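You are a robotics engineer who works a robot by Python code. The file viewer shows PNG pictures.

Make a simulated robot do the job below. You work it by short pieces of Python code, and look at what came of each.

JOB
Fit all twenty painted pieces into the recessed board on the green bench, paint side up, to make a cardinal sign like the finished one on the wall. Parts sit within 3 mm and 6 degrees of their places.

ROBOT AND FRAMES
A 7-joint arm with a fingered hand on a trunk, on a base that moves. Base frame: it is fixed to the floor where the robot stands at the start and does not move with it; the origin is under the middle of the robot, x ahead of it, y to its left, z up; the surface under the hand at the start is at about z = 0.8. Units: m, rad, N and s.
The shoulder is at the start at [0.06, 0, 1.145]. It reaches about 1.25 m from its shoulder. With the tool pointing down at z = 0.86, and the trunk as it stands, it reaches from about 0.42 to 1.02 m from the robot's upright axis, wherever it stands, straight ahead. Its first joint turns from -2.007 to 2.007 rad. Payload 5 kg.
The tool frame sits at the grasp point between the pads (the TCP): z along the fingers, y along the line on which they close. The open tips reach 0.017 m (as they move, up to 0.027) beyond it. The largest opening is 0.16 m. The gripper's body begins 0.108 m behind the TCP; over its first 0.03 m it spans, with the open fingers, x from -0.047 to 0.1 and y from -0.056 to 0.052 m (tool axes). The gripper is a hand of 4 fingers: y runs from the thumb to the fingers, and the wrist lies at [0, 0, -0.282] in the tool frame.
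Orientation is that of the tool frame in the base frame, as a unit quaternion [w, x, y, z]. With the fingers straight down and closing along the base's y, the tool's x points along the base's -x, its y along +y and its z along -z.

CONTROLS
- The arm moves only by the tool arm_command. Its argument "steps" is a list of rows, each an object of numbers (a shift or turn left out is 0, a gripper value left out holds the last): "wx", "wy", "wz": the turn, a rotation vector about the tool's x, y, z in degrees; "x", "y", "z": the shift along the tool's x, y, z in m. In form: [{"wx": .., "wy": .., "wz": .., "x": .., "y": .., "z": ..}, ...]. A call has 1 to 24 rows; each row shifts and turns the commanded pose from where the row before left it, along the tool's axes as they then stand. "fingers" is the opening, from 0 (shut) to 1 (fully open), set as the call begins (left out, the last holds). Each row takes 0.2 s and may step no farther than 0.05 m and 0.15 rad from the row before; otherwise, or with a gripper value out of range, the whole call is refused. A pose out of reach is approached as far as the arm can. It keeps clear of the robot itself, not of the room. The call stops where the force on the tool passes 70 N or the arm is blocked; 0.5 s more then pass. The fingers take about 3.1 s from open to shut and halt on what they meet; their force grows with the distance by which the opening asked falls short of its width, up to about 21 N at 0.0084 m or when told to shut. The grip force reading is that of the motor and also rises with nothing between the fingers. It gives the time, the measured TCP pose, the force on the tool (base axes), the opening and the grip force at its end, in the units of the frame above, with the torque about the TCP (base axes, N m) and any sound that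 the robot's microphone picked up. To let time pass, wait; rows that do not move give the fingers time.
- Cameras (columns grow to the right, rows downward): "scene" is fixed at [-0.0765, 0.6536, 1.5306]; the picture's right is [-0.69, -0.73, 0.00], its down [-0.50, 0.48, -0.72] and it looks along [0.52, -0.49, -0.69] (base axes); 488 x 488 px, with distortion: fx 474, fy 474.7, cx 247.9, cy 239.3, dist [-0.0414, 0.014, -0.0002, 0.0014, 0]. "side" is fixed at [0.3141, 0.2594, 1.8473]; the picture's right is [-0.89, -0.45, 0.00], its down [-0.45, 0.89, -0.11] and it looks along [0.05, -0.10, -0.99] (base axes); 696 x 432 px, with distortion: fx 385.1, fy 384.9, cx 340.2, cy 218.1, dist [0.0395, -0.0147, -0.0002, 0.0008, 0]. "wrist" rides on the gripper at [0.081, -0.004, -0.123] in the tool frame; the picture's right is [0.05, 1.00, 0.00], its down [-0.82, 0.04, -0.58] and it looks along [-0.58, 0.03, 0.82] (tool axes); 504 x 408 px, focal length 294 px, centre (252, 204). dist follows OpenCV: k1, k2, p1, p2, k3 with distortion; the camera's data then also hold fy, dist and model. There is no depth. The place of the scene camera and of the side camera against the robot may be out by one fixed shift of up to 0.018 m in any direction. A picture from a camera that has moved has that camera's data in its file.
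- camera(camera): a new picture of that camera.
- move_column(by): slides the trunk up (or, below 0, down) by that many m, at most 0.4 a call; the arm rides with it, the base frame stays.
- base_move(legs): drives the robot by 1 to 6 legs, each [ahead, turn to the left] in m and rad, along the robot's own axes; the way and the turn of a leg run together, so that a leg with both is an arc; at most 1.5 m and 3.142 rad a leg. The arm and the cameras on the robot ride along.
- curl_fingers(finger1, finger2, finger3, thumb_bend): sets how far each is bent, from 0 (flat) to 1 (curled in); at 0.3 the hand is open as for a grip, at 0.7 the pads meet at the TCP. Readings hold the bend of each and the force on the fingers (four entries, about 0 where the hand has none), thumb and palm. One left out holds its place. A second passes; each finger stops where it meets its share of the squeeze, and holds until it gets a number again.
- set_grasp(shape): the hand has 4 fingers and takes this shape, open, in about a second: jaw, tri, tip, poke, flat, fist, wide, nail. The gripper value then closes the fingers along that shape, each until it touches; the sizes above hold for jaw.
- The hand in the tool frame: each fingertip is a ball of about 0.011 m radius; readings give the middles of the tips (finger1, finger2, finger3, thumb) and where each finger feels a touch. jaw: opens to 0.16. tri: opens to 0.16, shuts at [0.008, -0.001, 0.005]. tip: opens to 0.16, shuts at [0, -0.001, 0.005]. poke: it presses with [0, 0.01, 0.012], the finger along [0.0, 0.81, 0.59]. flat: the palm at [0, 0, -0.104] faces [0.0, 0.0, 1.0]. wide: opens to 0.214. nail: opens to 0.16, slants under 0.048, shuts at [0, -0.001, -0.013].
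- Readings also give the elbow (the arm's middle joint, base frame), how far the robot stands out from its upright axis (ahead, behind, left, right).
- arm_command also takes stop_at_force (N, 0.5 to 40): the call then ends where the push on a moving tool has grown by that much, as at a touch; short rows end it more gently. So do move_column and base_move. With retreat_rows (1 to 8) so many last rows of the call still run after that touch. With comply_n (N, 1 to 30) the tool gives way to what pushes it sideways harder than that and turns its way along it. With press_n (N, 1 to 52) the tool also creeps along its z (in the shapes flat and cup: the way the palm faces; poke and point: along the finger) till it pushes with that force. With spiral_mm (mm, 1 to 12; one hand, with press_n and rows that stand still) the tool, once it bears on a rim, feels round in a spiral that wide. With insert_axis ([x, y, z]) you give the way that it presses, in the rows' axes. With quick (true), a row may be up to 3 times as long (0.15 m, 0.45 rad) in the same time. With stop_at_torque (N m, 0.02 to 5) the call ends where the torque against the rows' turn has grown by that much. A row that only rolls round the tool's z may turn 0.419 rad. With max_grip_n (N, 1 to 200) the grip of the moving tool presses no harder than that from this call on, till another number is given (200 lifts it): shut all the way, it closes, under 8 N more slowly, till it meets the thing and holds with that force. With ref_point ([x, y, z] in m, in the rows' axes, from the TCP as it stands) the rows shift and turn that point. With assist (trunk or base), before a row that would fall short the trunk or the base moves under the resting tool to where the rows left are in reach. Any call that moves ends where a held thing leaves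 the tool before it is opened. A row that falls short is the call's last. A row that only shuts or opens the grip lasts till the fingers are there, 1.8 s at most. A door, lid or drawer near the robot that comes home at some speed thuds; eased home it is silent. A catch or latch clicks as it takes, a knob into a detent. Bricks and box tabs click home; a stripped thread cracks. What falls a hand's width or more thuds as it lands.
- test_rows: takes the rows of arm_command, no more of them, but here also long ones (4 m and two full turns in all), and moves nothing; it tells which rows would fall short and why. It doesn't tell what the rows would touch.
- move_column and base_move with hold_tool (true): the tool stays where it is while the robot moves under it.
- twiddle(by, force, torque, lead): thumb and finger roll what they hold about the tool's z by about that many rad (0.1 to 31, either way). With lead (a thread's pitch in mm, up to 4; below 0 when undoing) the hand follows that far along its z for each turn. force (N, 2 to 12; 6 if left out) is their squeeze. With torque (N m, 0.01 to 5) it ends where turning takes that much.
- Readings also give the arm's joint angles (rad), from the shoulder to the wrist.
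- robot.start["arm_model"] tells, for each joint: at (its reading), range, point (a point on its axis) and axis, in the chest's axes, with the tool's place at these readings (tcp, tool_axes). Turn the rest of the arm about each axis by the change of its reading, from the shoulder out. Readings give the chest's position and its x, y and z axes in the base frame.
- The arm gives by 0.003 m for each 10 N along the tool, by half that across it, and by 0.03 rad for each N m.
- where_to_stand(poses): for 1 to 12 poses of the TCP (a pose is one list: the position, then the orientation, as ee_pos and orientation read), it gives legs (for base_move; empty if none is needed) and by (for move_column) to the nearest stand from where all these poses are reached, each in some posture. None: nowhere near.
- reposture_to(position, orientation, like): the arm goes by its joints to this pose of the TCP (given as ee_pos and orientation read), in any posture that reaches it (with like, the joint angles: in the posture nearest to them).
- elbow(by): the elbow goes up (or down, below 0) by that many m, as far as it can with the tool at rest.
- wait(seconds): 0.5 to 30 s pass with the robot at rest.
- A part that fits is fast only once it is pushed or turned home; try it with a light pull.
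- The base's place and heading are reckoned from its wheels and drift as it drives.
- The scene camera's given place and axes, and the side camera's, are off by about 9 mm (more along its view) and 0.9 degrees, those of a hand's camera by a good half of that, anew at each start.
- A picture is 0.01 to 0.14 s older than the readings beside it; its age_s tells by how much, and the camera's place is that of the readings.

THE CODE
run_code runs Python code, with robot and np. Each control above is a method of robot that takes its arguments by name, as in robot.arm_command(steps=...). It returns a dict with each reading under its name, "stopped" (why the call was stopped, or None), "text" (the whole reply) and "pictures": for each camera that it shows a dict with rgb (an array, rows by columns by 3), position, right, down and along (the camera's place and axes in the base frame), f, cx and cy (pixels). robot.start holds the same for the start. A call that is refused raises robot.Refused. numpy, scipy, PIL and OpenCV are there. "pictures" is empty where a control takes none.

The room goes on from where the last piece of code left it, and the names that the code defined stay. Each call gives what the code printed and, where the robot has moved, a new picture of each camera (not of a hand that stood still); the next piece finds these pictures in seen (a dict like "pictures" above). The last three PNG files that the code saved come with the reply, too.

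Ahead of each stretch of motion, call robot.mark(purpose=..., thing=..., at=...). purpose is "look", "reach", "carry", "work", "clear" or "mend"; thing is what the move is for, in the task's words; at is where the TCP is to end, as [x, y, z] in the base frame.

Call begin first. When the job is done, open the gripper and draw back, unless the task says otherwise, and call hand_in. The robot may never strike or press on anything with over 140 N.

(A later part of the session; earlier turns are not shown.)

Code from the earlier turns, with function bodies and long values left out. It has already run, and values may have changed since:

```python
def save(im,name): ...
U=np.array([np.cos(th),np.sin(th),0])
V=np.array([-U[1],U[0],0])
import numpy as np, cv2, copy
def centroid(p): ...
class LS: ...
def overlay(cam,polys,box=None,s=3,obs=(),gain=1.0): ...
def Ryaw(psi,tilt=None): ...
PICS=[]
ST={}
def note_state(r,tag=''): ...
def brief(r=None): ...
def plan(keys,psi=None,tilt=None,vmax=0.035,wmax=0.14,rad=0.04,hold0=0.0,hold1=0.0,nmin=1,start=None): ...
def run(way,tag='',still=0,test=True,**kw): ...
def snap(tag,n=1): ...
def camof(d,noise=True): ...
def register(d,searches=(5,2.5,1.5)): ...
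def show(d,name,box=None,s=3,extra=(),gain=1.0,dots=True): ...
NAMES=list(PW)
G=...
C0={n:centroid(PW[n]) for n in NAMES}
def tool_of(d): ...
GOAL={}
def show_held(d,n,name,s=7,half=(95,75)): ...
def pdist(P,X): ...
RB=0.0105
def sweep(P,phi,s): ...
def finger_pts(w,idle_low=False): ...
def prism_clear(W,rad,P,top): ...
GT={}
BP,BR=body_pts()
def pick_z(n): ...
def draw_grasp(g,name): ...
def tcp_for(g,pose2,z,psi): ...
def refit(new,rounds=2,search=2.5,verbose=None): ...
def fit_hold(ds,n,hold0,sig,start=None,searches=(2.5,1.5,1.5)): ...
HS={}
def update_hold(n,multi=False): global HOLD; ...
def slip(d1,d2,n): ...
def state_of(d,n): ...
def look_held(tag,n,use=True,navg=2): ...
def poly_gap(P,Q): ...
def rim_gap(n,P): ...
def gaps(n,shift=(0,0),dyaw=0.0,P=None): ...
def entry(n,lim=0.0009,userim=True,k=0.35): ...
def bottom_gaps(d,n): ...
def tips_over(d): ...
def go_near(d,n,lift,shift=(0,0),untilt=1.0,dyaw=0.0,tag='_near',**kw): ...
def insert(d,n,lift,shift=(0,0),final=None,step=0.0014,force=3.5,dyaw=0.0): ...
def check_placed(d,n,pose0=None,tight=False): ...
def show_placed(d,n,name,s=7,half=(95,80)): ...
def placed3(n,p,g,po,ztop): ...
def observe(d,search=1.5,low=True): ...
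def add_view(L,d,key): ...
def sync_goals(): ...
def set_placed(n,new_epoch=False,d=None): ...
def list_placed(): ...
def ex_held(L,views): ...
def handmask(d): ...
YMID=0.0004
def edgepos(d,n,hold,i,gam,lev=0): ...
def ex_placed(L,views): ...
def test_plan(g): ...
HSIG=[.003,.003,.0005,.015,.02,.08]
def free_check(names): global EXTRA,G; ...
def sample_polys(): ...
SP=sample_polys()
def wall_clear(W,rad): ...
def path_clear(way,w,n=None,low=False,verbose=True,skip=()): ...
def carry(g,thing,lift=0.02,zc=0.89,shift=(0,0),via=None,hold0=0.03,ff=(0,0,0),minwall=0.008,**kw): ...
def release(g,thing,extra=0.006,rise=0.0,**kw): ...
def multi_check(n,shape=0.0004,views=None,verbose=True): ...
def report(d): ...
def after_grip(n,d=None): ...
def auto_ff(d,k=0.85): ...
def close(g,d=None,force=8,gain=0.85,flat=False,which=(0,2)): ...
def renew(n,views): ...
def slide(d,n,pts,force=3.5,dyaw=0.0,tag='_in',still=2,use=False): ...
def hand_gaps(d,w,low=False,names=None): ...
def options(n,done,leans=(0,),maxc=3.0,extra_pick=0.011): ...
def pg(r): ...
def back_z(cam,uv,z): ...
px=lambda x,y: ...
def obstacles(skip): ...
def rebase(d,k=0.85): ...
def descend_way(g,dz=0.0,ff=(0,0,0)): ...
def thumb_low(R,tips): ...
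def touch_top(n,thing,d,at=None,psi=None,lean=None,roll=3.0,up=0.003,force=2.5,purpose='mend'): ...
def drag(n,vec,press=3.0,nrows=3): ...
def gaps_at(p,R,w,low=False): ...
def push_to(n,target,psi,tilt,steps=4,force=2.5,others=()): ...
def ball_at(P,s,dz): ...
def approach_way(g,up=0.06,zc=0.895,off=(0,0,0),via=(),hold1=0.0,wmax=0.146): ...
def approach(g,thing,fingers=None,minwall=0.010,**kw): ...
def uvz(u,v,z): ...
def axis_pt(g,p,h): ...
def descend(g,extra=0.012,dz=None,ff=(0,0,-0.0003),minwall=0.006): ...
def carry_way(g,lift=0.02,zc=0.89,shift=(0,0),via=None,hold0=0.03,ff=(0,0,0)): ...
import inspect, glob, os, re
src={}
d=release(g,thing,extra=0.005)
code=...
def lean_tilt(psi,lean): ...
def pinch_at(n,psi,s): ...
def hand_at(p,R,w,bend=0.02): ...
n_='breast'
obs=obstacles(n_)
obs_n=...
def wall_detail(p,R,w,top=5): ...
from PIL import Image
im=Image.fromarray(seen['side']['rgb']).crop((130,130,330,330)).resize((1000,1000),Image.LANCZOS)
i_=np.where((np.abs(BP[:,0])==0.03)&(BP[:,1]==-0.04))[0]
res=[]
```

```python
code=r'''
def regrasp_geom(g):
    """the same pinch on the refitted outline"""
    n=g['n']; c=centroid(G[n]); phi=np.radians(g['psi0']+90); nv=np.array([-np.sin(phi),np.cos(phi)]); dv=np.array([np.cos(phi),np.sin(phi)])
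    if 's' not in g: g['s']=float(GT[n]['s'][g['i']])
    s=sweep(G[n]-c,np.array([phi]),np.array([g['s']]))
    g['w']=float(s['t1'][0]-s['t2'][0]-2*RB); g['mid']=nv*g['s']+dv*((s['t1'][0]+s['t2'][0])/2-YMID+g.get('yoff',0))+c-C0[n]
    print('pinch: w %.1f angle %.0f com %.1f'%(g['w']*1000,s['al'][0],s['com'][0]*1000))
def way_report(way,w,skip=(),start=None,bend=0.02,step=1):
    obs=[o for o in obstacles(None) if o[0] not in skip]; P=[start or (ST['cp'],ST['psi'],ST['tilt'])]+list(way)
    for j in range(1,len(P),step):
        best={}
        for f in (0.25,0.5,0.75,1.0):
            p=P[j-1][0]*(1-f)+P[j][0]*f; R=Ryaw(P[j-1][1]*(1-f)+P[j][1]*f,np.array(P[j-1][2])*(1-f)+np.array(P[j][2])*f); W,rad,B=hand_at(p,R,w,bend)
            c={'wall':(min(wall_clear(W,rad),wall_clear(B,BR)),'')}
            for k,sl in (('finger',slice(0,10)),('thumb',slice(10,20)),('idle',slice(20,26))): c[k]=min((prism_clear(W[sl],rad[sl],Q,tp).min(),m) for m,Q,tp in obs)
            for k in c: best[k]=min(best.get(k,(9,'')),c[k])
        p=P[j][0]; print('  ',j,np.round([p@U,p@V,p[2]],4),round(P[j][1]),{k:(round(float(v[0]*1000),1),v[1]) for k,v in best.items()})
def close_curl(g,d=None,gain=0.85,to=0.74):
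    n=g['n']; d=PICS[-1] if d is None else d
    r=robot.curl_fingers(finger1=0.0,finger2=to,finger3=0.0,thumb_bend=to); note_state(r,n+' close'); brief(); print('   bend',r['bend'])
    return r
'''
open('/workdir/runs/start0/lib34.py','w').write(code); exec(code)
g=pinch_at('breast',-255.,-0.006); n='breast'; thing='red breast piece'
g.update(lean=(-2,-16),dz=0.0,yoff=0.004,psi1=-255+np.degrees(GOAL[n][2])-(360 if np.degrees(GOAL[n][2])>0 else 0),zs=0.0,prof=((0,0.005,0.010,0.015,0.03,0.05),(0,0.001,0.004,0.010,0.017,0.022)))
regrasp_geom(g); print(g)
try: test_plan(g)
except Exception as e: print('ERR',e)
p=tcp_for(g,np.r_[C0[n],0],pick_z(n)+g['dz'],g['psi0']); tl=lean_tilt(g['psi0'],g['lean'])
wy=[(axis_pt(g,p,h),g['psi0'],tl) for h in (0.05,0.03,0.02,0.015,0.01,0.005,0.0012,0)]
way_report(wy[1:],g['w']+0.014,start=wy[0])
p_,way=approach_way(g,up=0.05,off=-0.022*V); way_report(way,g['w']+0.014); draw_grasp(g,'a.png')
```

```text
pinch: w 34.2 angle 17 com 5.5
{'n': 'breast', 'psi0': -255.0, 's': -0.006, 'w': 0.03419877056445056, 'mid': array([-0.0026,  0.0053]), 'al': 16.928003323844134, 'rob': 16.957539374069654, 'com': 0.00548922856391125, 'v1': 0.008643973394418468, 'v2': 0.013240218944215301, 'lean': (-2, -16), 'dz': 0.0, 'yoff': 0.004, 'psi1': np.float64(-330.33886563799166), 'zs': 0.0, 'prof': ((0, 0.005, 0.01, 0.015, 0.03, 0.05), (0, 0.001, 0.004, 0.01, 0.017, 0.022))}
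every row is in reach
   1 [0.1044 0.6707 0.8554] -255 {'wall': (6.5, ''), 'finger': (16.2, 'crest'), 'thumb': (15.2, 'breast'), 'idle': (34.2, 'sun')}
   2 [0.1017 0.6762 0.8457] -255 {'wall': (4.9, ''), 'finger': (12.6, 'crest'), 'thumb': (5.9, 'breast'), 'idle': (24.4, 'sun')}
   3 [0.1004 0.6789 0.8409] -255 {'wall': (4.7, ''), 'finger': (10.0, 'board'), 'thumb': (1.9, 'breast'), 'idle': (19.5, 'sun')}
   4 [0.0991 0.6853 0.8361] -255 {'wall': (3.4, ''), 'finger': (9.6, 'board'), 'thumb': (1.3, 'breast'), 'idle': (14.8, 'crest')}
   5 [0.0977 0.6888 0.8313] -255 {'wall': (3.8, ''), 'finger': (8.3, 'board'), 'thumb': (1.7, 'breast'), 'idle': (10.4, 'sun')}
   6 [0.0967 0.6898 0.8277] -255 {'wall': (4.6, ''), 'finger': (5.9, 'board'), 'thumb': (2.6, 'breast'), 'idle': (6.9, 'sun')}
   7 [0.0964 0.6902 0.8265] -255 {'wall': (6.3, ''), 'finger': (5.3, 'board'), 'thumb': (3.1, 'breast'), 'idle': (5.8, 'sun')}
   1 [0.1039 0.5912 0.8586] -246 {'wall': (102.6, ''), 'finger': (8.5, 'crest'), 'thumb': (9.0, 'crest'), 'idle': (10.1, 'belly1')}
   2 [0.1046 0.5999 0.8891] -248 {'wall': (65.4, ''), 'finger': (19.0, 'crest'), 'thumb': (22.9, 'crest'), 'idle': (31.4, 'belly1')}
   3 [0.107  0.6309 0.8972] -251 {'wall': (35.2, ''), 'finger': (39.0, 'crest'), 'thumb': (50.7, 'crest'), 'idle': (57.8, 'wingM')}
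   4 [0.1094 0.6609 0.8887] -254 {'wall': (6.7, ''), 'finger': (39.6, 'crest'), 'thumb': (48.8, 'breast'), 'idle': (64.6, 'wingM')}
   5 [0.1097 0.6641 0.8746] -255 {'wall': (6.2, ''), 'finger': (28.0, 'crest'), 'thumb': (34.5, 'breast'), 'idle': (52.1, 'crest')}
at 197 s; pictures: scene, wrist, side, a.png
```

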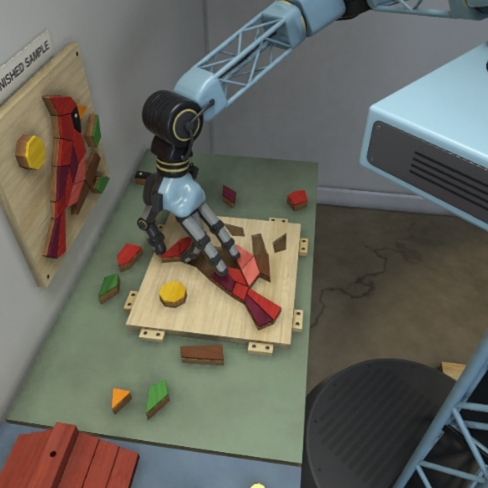

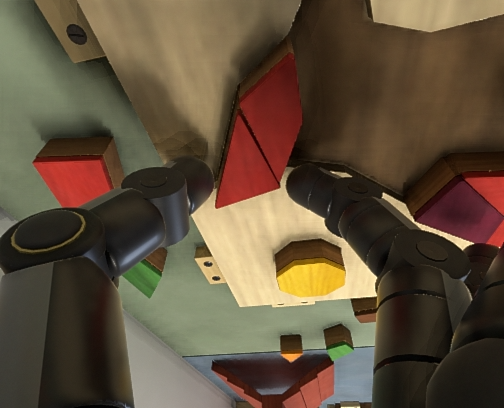

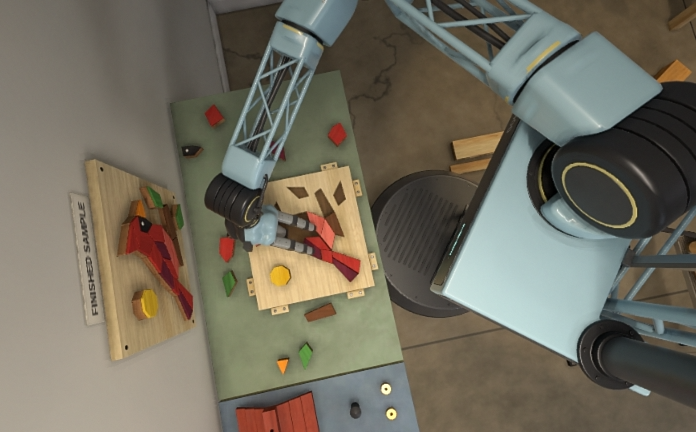

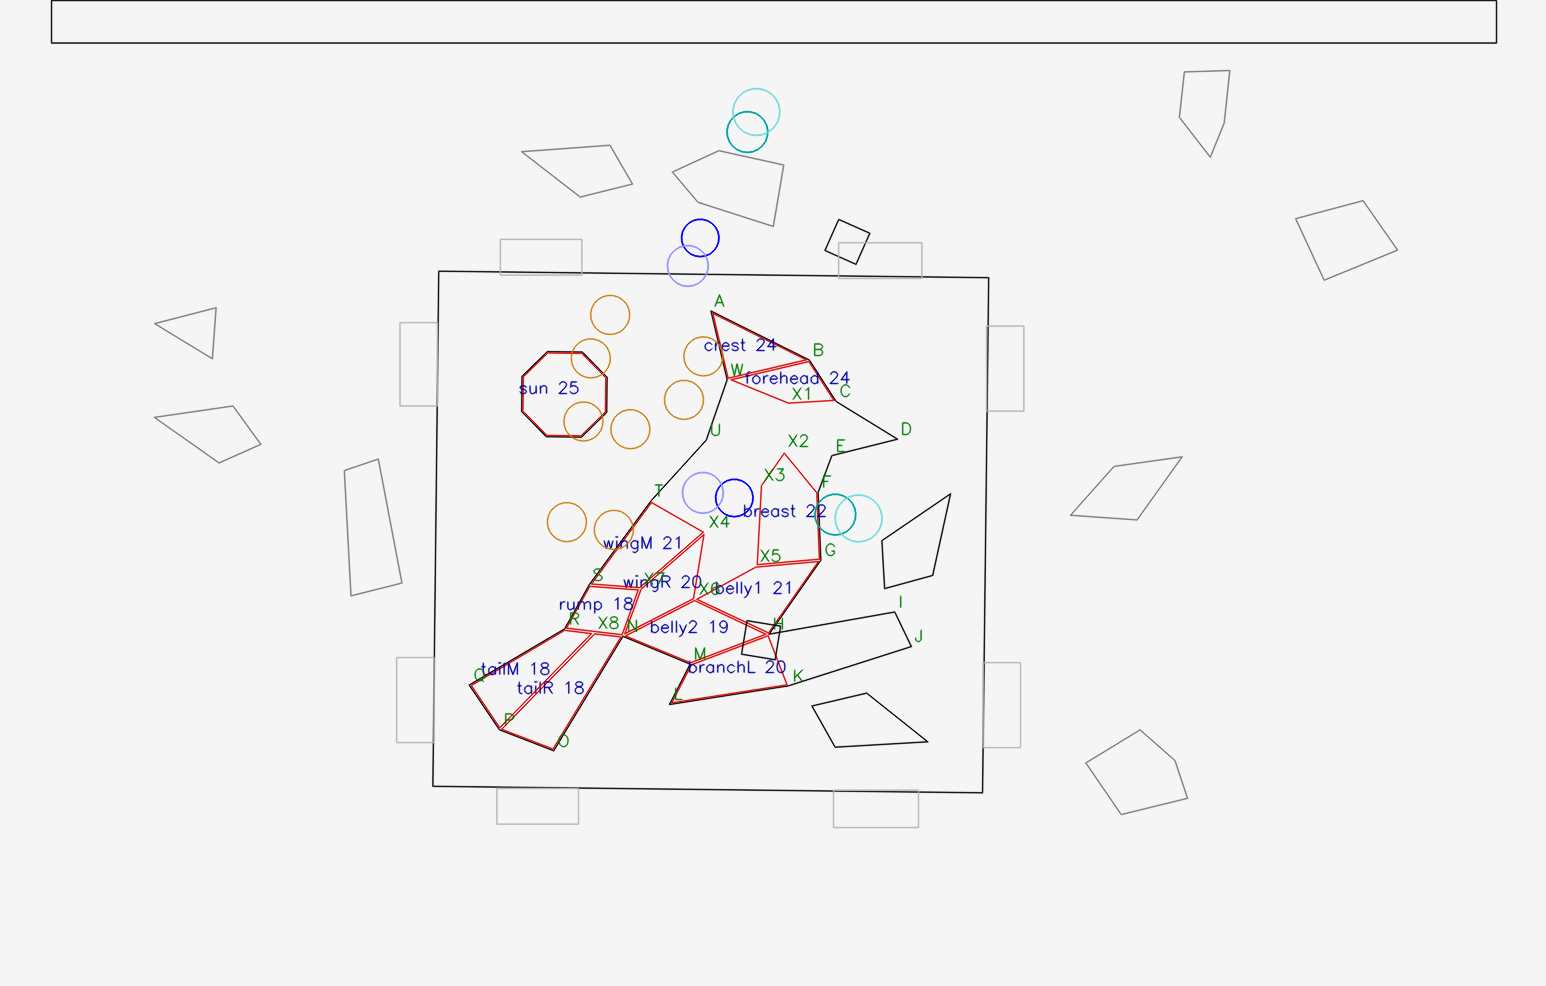

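```python
def breast_pose(h,ff=(0,0,0)):
    p=tcp_for(g,np.r_[C0[n],0],pick_z(n)+g['dz'],g['psi0']); roll=-2+np.interp(h,(0,0.002,0.012,0.02,0.05),(0,0.2,4,5,5))
    return axis_pt(g,p,h)+np.array(ff),g['psi0'],lean_tilt(g['psi0'],(roll,-16))
g['prof']=((0,0.005,0.010,0.015,0.03,0.05),(0,0.0005,0.003,0.008,0.016,0.022))
wy=[breast_pose(h) for h in (0.045,0.03,0.02,0.015,0.01,0.005,0.0012,0)]
way_report(wy[1:],g['w']+0.014,start=wy[0])
rebase(d); cp=ST['cp']; pre=wy[0]
way=plan([[cp[0],cp[1],0.876],pre[0]],psi=g['psi0'],tilt=pre[2],vmax=0.03,hold0=0.025,hold1=0.01,rad=0.018)
way_report(way,g['w']+0.014)
```

```text
1 [0.1044 0.6717 0.8554] -255 {'wall': (9.4, ''), 'finger': (14.0, 'crest'), 'thumb': (18.4, 'breast'), 'idle': (23.4, 'sun')}
   2 [0.1017 0.6779 0.8457] -255 {'wall': (9.3, ''), 'finger': (10.3, 'crest'), 'thumb': (9.3, 'breast'), 'idle': (13.6, 'sun')}
   3 [0.1004 0.6809 0.8409] -255 {'wall': (7.7, ''), 'finger': (9.1, 'board'), 'thumb': (5.2, 'breast'), 'idle': (10.0, 'sun')}
   4 [0.0991 0.6863 0.8361] -255 {'wall': (4.8, ''), 'finger': (8.8, 'board'), 'thumb': (3.9, 'breast'), 'idle': (7.9, 'sun')}
   5 [0.0977 0.6893 0.8313] -255 {'wall': (3.6, ''), 'finger': (7.7, 'board'), 'thumb': (3.2, 'breast'), 'idle': (7.6, 'sun')}
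   6 [0.0967 0.6899 0.8277] -255 {'wall': (4.1, ''), 'finger': (6.0, 'board'), 'thumb': (3.1, 'breast'), 'idle': (6.6, 'sun')}
   7 [0.0964 0.6902 0.8265] -255 {'wall': (6.2, ''), 'finger': (5.3, 'board'), 'thumb': (3.2, 'breast'), 'idle': (5.8, 'sun')}
   1 [0.1041 0.5914 0.8539] -246 {'wall': (102.3, ''), 'finger': (8.0, 'crest'), 'thumb': (8.8, 'crest'), 'idle': (8.3, 'belly1')}
   2 [0.1048 0.6027 0.8743] -248 {'wall': (65.2, ''), 'finger': (12.6, 'crest'), 'thumb': (18.4, 'crest'), 'idle': (23.9, 'belly1')}
   3 [0.1062 0.6285 0.8729] -251 {'wall': (42.4, ''), 'finger': (19.2, 'crest'), 'thumb': (35.6, 'breast'), 'idle': (34.6, 'wingM')}
   4 [0.1077 0.6544 0.8707] -255 {'wall': (20.1, ''), 'finger': (17.4, 'crest'), 'thumb': (33.7, 'breast'), 'idle': (35.4, 'wingM')}
   5 [0.1084 0.666  0.8698] -255 {'wall': (9.4, ''), 'finger': (18.9, 'crest'), 'thumb': (32.8, 'breast'), 'idle': (38.2, 'sun')}
at 197 s; pictures: none, as the robot has not moved
```

```python
g['prof']=((0,0.005,0.010,0.015,0.03,0.05),(0,0.0012,0.004,0.009,0.016,0.022))
regrasp_geom(g); p=tcp_for(g,np.r_[C0[n],0],pick_z(n)+g['dz'],g['psi0'])
robot.mark(purpose='reach',thing=thing,at=[float(v) for v in p])
r=run(way,n+' pre',fingers=(g['w']+0.014)/0.16); brief()
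d=snap(n+'_pre',2); register(d,(6,3,1.5)); report(d); L=refit([d],rounds=2,search=3); show(d,'a.png'); multi_check('forehead'); multi_check('crest')
```

```text
pinch: w 34.2 angle 17 com 5.5
t 198.9 p [0.5845, 0.3342, 0.8695] yaw 104.7 err mm [-1.3 -0.7 -0.3] deg [-0.14 -0.12  0.09] F [0.1, -0.3, 0.3] w 0.0472 ff [0.0, 0.0, 0.1, 0.1, 0.1, 0.0] tips [0.0006 0.0341 0.0055] [ 0.0004 -0.0368  0.0044] q7 1.206  
breast_pre view 113 0.49 dn [ 1.3 -0.5  1.1 -2.   0.3 -0.1] | vis-cmd [-1.  -0.8 -0.2] [-0.2  -0.1   0.02]
he [ 0.0005  0.0036  0.0035  0.0028  0.0041 -0.0011] [0.0001 0.0002 0.0002 0.0004 0.0005 0.0005]
zt [0.8009] zb [0.8173] dep [0.006] tp [0.0046] bias [0.1285]
breast_pre [ 1.2 -0.5  0.9 -1.5  0.4  0.4] 133 0.34
gaps [0.0007] [0.0001] worst shape [(0.9, 'cheek'), (0.9, 'tailM'), (0.9, 'wingM'), (1.2, 'wingR')]
forehead  views 3 off [ 0.67 -1.26] yaw -1.0 tilt [-1.  -1.3] +- [1.  1.2] height 0.1+-0.2 corners [-0.7  0.1  0.9  0.7] med 0.33
crest     views 2 off [-0.56 -0.28] yaw 0.1 tilt [ 0.  -0.1] +- [0.8 1.2] height 0.2+-0.3 corners [0.2 0.2 0.1] med 0.11
at 199 s; pictures: scene, wrist, side, a.png
```

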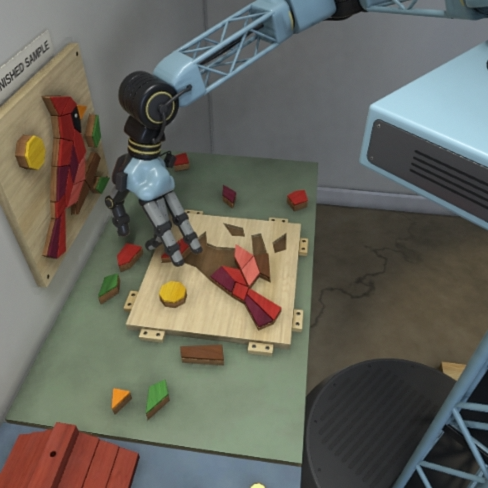

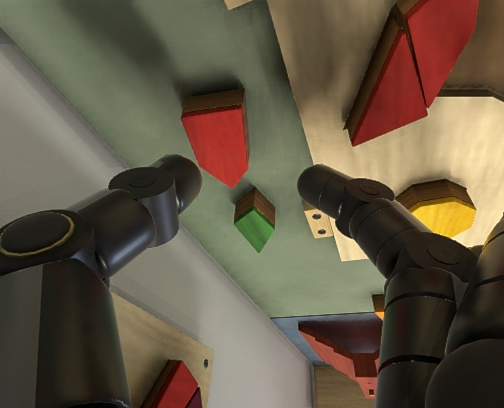

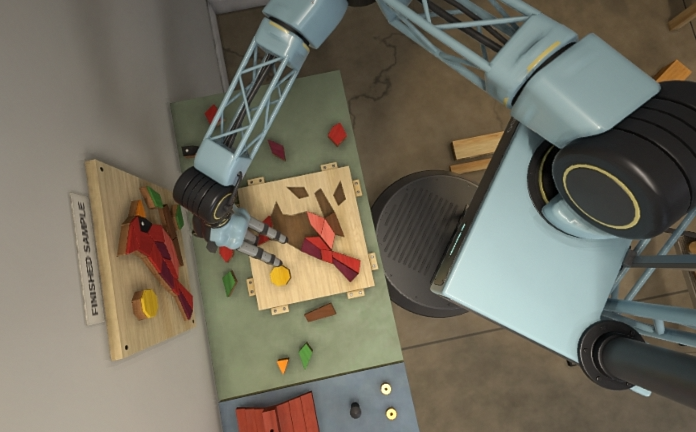

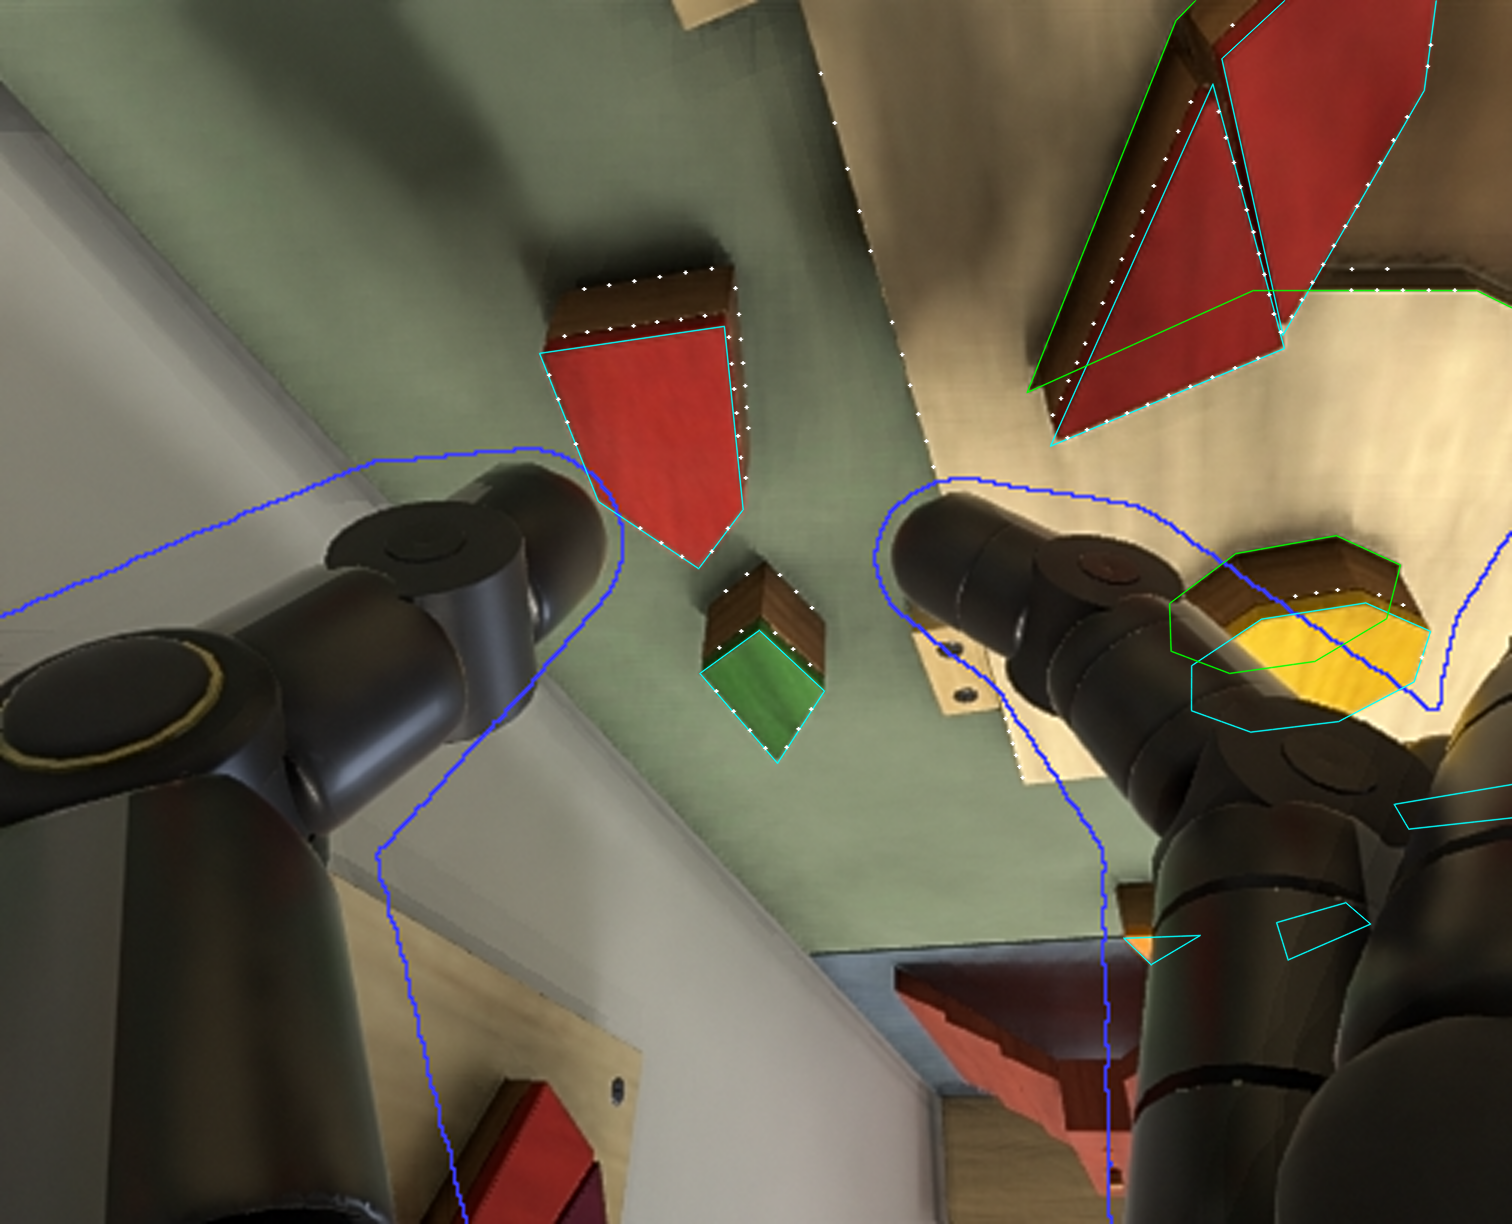

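```python
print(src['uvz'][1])
cam=camof(d); P3=lambda u,v,z:U*u+V*v+np.array([0,0,z])
polys=[(np.array([P3(-0.075,0.7655,0.896),P3(0.08,0.7655,0.896),P3(0.08,0.7655,0.93),P3(-0.075,0.7655,0.93)]),(0,255,0)),(np.array([P3(-0.3,0.777,0.801),P3(0.2,0.777,0.801),P3(0.2,0.7771,0.801)]),(255,0,0))]
for (P,vv),m in zip(SP,NAMES):
    if m in('tailM','tailR'): polys.append((np.array([P3(a,vv,b) for a,b in P]),(255,255,0)))
save(overlay(cam,polys,(40,200,330,408),5,[],gain=1.2),'a.png')
```

```text
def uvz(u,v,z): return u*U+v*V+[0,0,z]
at 199 s; pictures: a.png
```

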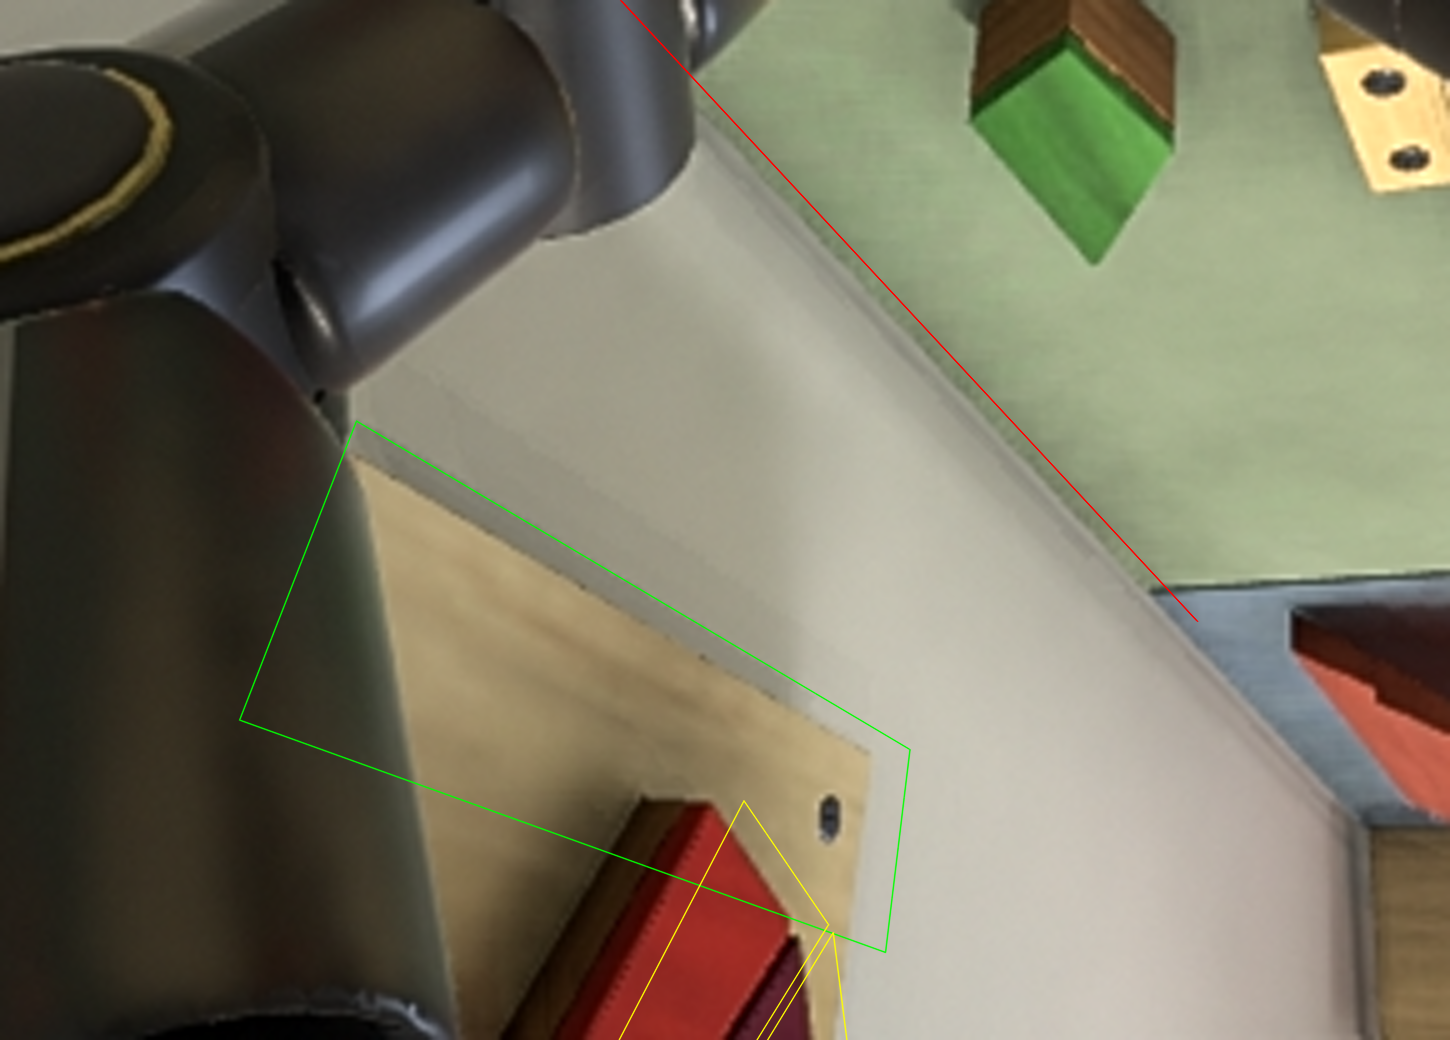

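```python
SP=[(P,vv+0.0045) for P,vv in SP]
res=[]; obs_n=[o for o in obstacles('breast') if o[0] in ('board','crest','forehead','sun','leafT','cleat')]
for psi in range(-255,-243,2):
  for s in np.arange(-0.008,0.0031,0.002):
    q=pinch_at('breast',psi,s)
    if q['rob']>20 or q['com']>0.008: continue
    for lean in (-16,-13,-10):
      for roll in (-4,-2):
        ex=0.014; q2=dict(q,lean=(roll,lean)); R=Ryaw(psi,lean_tilt(psi,q2['lean']))
        p=tcp_for(q2,np.r_[C0['breast'],0],pick_z('breast'),psi)+Ryaw(psi)[:,1]*0.003
        W,rad,B=hand_at(p,R,q['w']+ex,0.07); cw=min(wall_clear(W,rad),wall_clear(B,BR))
        cf=min(prism_clear(W[:20],rad[:20],P,tp).min() for m,P,tp in obs_n); ci=min((prism_clear(W[20:],rad[20:],P,tp).min(),m) for m,P,tp in obs_n)
        res.append((min(cw*0.6,cf+0.001,ci[0]+0.001)-q['al']*0.0001,psi,round(s*1000),lean,roll,ex,round(q['rob']),round(q['com']*1000),*[round(float(x*1000),1) for x in (cw,cf,ci[0])],ci[1]))
res.sort(reverse=True)
for r in res[:12]: print(round(r[0]*1000,1),r[1:])
```

```text
3.0 (-255, -6, -16, -2, 0.014, 17, 5, 7.8, 6.0, 3.7, 'crest')
2.7 (-255, -8, -16, -2, 0.014, 17, 7, 7.3, 6.4, 3.8, 'board')
2.6 (-255, -4, -13, -2, 0.014, 17, 4, 7.1, 5.7, 4.2, 'crest')
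2.4 (-255, -2, -16, -4, 0.014, 17, 2, 6.9, 6.4, 3.4, 'crest')
2.4 (-255, 0, -10, -2, 0.014, 17, 0, 6.8, 5.1, 4.0, 'crest')
2.4 (-255, 2, -10, -2, 0.014, 17, 2, 7.3, 4.7, 3.1, 'crest')
2.3 (-255, -2, -13, -2, 0.014, 17, 2, 7.6, 5.3, 3.0, 'crest')
2.2 (-255, -6, -13, -2, 0.014, 17, 5, 6.6, 6.1, 3.9, 'sun')
2.1 (-255, -4, -16, -4, 0.014, 17, 4, 6.4, 6.8, 4.3, 'crest')
2.1 (-255, -2, -10, -2, 0.014, 17, 2, 6.3, 5.5, 4.2, 'sun')
1.9 (-255, -8, -13, -2, 0.014, 17, 7, 6.1, 6.6, 3.2, 'sun')
1.9 (-255, 2, -13, -4, 0.014, 17, 2, 6.0, 5.9, 2.9, 'crest')
at 199 s; pictures: none, as the robot has not moved
```

```python
g['yoff']=0.003; g['prof']=((0,0.005,0.010,0.015,0.03,0.05),(0,0.0008,0.003,0.008,0.016,0.022)); regrasp_geom(g); rebase(d,0.75)
way=[breast_pose(h,(0,0,-0.0003)) for h in (0.036,0.024,0.015,0.009,0.0045,0.0012,0)]
way_report(way,g['w']+0.014)
r=run(way,n+' down',still=1,stop_at_force=5); brief()
d=snap(n+'_low',2); register(d,(4,2,1.5)); report(d); p=tcp_for(g,np.r_[C0[n],0],pick_z(n)+g['dz'],g['psi0']); g['p']=p; pv,R=tool_of(d); print('   off the wanted grasp (tool axes) mm',np.round(R.T@(pv-p)*1000,1))
L=refit([d],rounds=1); show(d,'a.png',(100,60,420,300),4,gain=1.3)
```

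```text
pinch: w 34.2 angle 17 com 5.5
   1 [0.1064 0.6704 0.8608] -255 {'wall': (12.6, ''), 'finger': (17.6, 'crest'), 'thumb': (23.8, 'breast'), 'idle': (29.0, 'sun')}
   2 [0.1032 0.6764 0.8493] -255 {'wall': (12.8, ''), 'finger': (12.0, 'crest'), 'thumb': (12.6, 'breast'), 'idle': (17.2, 'sun')}
   3 [0.1008 0.6819 0.8406] -255 {'wall': (10.5, ''), 'finger': (9.4, 'board'), 'thumb': (5.4, 'breast'), 'idle': (9.7, 'sun')}
   4 [0.0992 0.6879 0.8349] -255 {'wall': (7.1, ''), 'finger': (9.0, 'board'), 'thumb': (4.1, 'breast'), 'idle': (7.7, 'sun')}
   5 [0.098  0.6901 0.8306] -255 {'wall': (7.0, ''), 'finger': (7.6, 'board'), 'thumb': (3.8, 'breast'), 'idle': (7.4, 'sun')}
   6 [0.0972 0.6909 0.8274] -255 {'wall': (7.4, ''), 'finger': (6.3, 'board'), 'thumb': (3.8, 'breast'), 'idle': (6.6, 'sun')}
   7 [0.0968 0.6911 0.8262] -255 {'wall': (7.8, ''), 'finger': (5.8, 'board'), 'thumb': (4.1, 'breast'), 'idle': (5.8, 'sun')}
t 201.8 p [0.6001, 0.3582, 0.8272] yaw 105.5 err mm [ 2.  -1.5  1. ] deg [ 0.28 -0.07  0.17] F [-0.3, 0.0, 0.3] w 0.0472 ff [0.0, 0.0, 0.0, 0.0, 0.0, 0.0] tips [0.0006 0.0341 0.0055] [ 0.0004 -0.0368  0.0044] q7 1.077  
breast_low view 72 0.4 dn [ 0.5 -0.4  0.7 -2.  -0.5 -1.5] | vis-cmd [ 1.6 -0.6  0.2] [ 0.39 -0.06  0.15]
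   off the wanted grasp (tool axes) mm [ 1.  -1.4 -0.2]
he [ 0.0005  0.0036  0.0035  0.0028  0.004  -0.0012] [0.0001 0.0002 0.0002 0.0004 0.0005 0.0005]
zt [0.8009] zb [0.8173] dep [0.0059] tp [0.0046] bias [0.128]
breast_low [ 0.4 -0.3  0.4 -1.1 -0.8 -1.6] 86 0.39
gaps [0.0007] [0.0001] worst shape [(0.9, 'bird'), (1.0, 'cheek'), (1.0, 'tailM'), (1.1, 'wingR')]
at 202 s; pictures: scene, wrist, side, a.png
```

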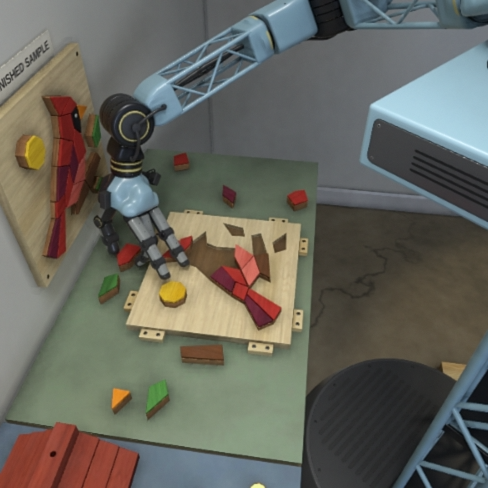

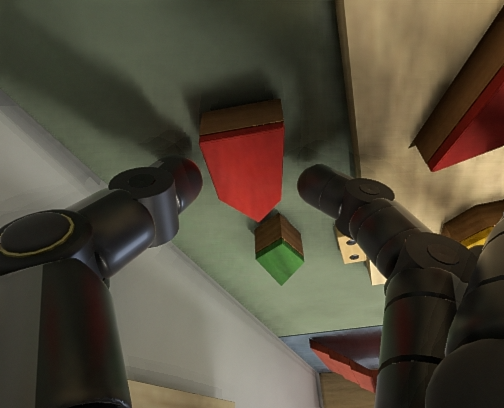

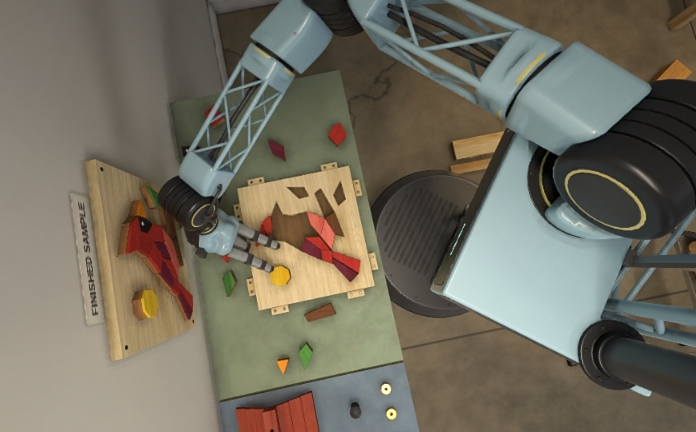

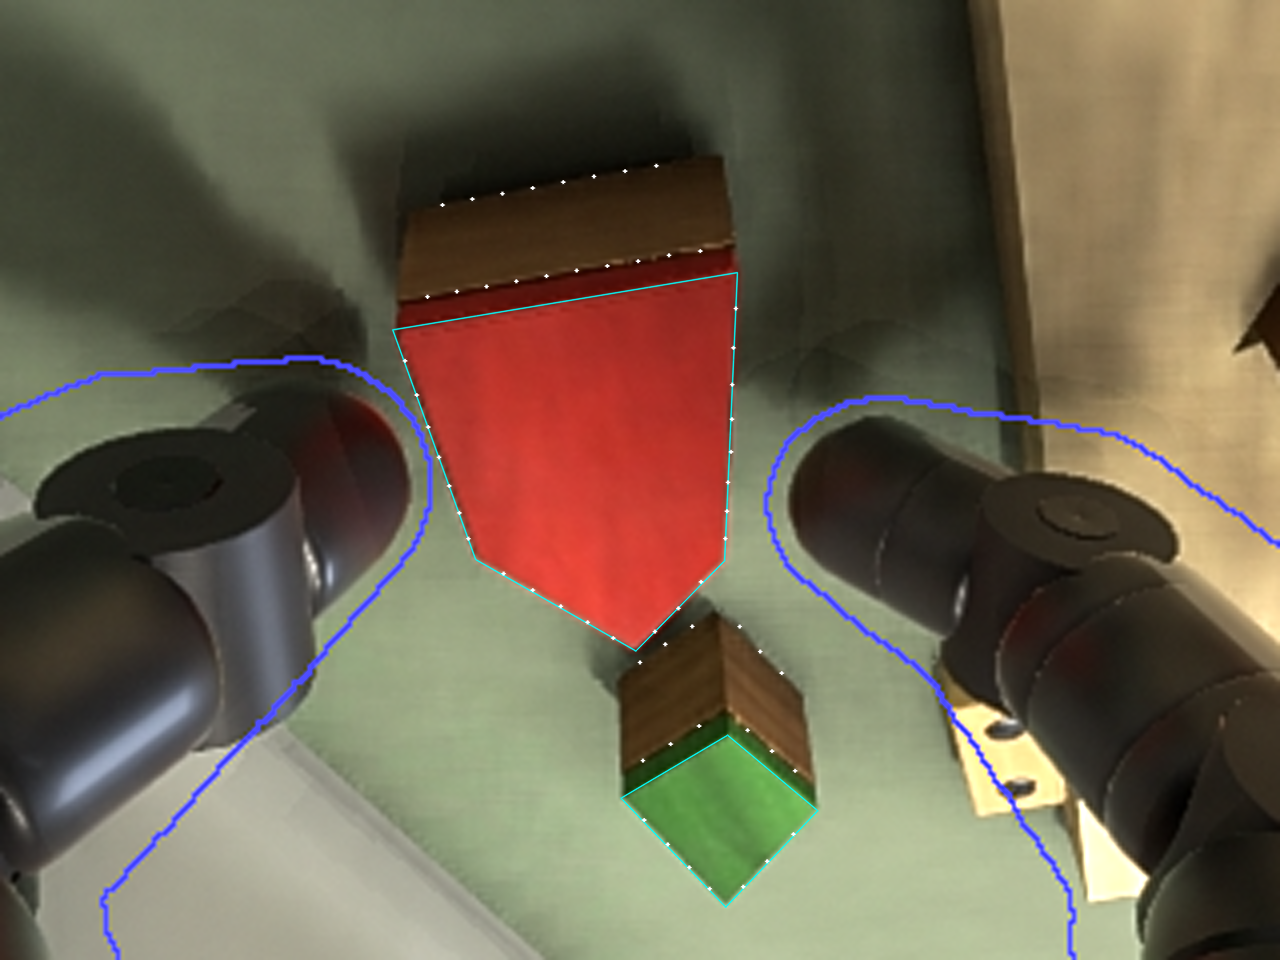

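```python
print(np.round((pv-p)*1000,1))
r=close_curl(g); print(r['text'][:900])
```

```text
[ 1.6 -0.6 -0.1]
t 203.1 p [0.6001, 0.3583, 0.8274] yaw 105.5 err mm [ 2.  -1.4  1.2] deg [ 0.28 -0.07  0.17] F [0.2, 0.8, 0.3] w 0.1408 ff [0.0, 3.7, 0.1, 0.0, 3.7, 0.1] tips [0.0001 0.0278 0.0062] [-0.0004 -0.0257  0.0043] q7 1.077  
    touch [None, [-0.0014, 0.02, 0.0063], None, [0.003, -0.0166, 0.0055]]
   bend [0.0, 0.62, 0.02, 0.64]
t: 203.1
ee_pos: [0.6001, 0.3583, 0.8274]
orientation: [-0.073, 0.786, -0.601, -0.122]
ft_force: [0.2, 0.8, 0.3]
mean force: [-0.18, -0.14, -0.13]
wrist_torque: [0.04, 0.01, 0.01]
grip_width: 0.1408
gripper_force: 3.3
shape: fingers
bend: [0.0, 0.62, 0.02, 0.64]
finger forces: [0.0, 3.7, 0.1, 0.0, 3.7, 0.1]
fingertips: [[0.0308, 0.1258, -0.0149], [0.0001, 0.0278, 0.0062], [-0.03, 0.1241, -0.015], [-0.0004, -0.0257, 0.0043]]
touch: [-, [-0.0014, 0.02, 0.0063], -, [0.003, -0.0166, 0.0055]]
joint angles: [0.382, 1.84, 1.232, 1.698, 1.417, -1.04, 1.077]
elbow: [0.5182, -0.1398, 1.2436]
trunk travel left (down, up): [-0.741, 0.249]
robot x, y, heading: [0.0001, 0.001, -0.005]
stands out: [0.685, 0.31, 0.386, 0.35]
chest position: [0.0007, 0.0001, 1.3878]
chest axes: [[1.0, 0.0, -0.0001], [0.0, 1.0, -0.0001], [0.0001, 0.0001, 1.0]]
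at 203 s; pictures: scene, wrist, side
```

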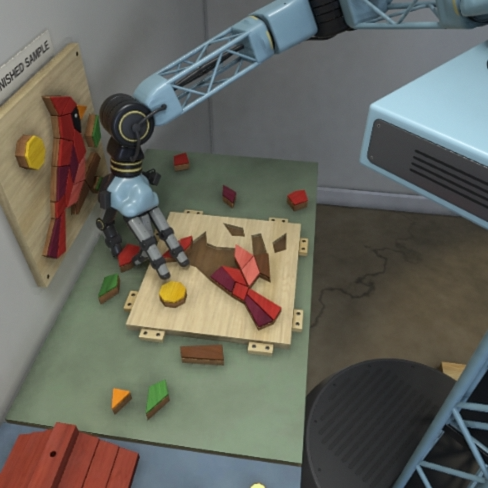

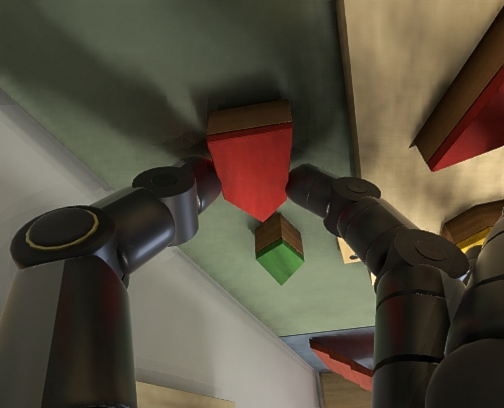

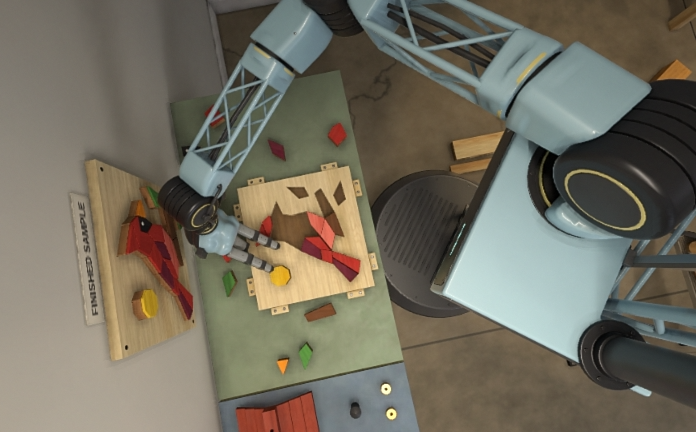

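```python
code=r'''
def wide_hold(n,angs=(-.2,-.14,-.07,0,.07,.14,.2),shs=((0,0),(0,.0025),(0,-.0025),(.0025,0),(-.0025,0))):
    ds=HS['views']; h0=HS['h0']; sg=np.array(HSIG,float).copy(); sg[5]=max(sg[5],0.15); sg[:2]=np.maximum(sg[:2],0.003)
    c=[fit_hold(ds[-1:],n,h0,sg,np.array([dx,dy,0,0,0,a]),(5,3,2,1.5)) for dx,dy in shs for a in angs]
    b=max(c,key=lambda a:a[2]['score']); print('   wide fit',np.round(b[2]['x'][:3]*1000,1),np.round(np.degrees(b[2]['x'][3:]),1),'score %.1f'%b[2]['score']); return b
'''
open('/workdir/runs/start0/lib35.py','w').write(code); exec(code)
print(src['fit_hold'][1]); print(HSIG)
d=after_grip(n); b=wide_hold(n); show_held(d,n,'a.png',s=6,half=(110,90))
rr=robot.camera(camera='side'); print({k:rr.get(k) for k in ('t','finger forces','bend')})
```

```text
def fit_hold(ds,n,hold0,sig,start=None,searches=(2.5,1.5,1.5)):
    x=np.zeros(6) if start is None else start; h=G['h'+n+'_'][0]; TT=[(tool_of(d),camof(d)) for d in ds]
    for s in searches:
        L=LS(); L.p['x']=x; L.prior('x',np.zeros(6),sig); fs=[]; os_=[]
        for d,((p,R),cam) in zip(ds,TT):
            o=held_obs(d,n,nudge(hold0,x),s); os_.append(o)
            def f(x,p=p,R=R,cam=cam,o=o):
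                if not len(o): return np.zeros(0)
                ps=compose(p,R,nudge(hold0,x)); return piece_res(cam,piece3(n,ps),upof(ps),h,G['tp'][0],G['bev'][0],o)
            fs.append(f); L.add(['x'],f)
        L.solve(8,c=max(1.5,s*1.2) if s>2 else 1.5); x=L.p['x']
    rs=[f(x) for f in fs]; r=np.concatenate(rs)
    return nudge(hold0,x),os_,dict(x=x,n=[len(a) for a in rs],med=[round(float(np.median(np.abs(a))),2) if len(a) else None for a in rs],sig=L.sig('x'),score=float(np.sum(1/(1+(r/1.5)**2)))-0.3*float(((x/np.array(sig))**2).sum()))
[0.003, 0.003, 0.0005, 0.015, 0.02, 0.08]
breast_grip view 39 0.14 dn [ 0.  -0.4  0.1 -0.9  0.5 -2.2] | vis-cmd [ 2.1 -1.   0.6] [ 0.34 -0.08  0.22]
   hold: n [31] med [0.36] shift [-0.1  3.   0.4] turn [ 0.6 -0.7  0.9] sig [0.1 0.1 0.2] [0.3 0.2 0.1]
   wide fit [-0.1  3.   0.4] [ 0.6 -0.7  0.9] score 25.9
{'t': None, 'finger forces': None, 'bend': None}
at 203 s; pictures: a.png
```

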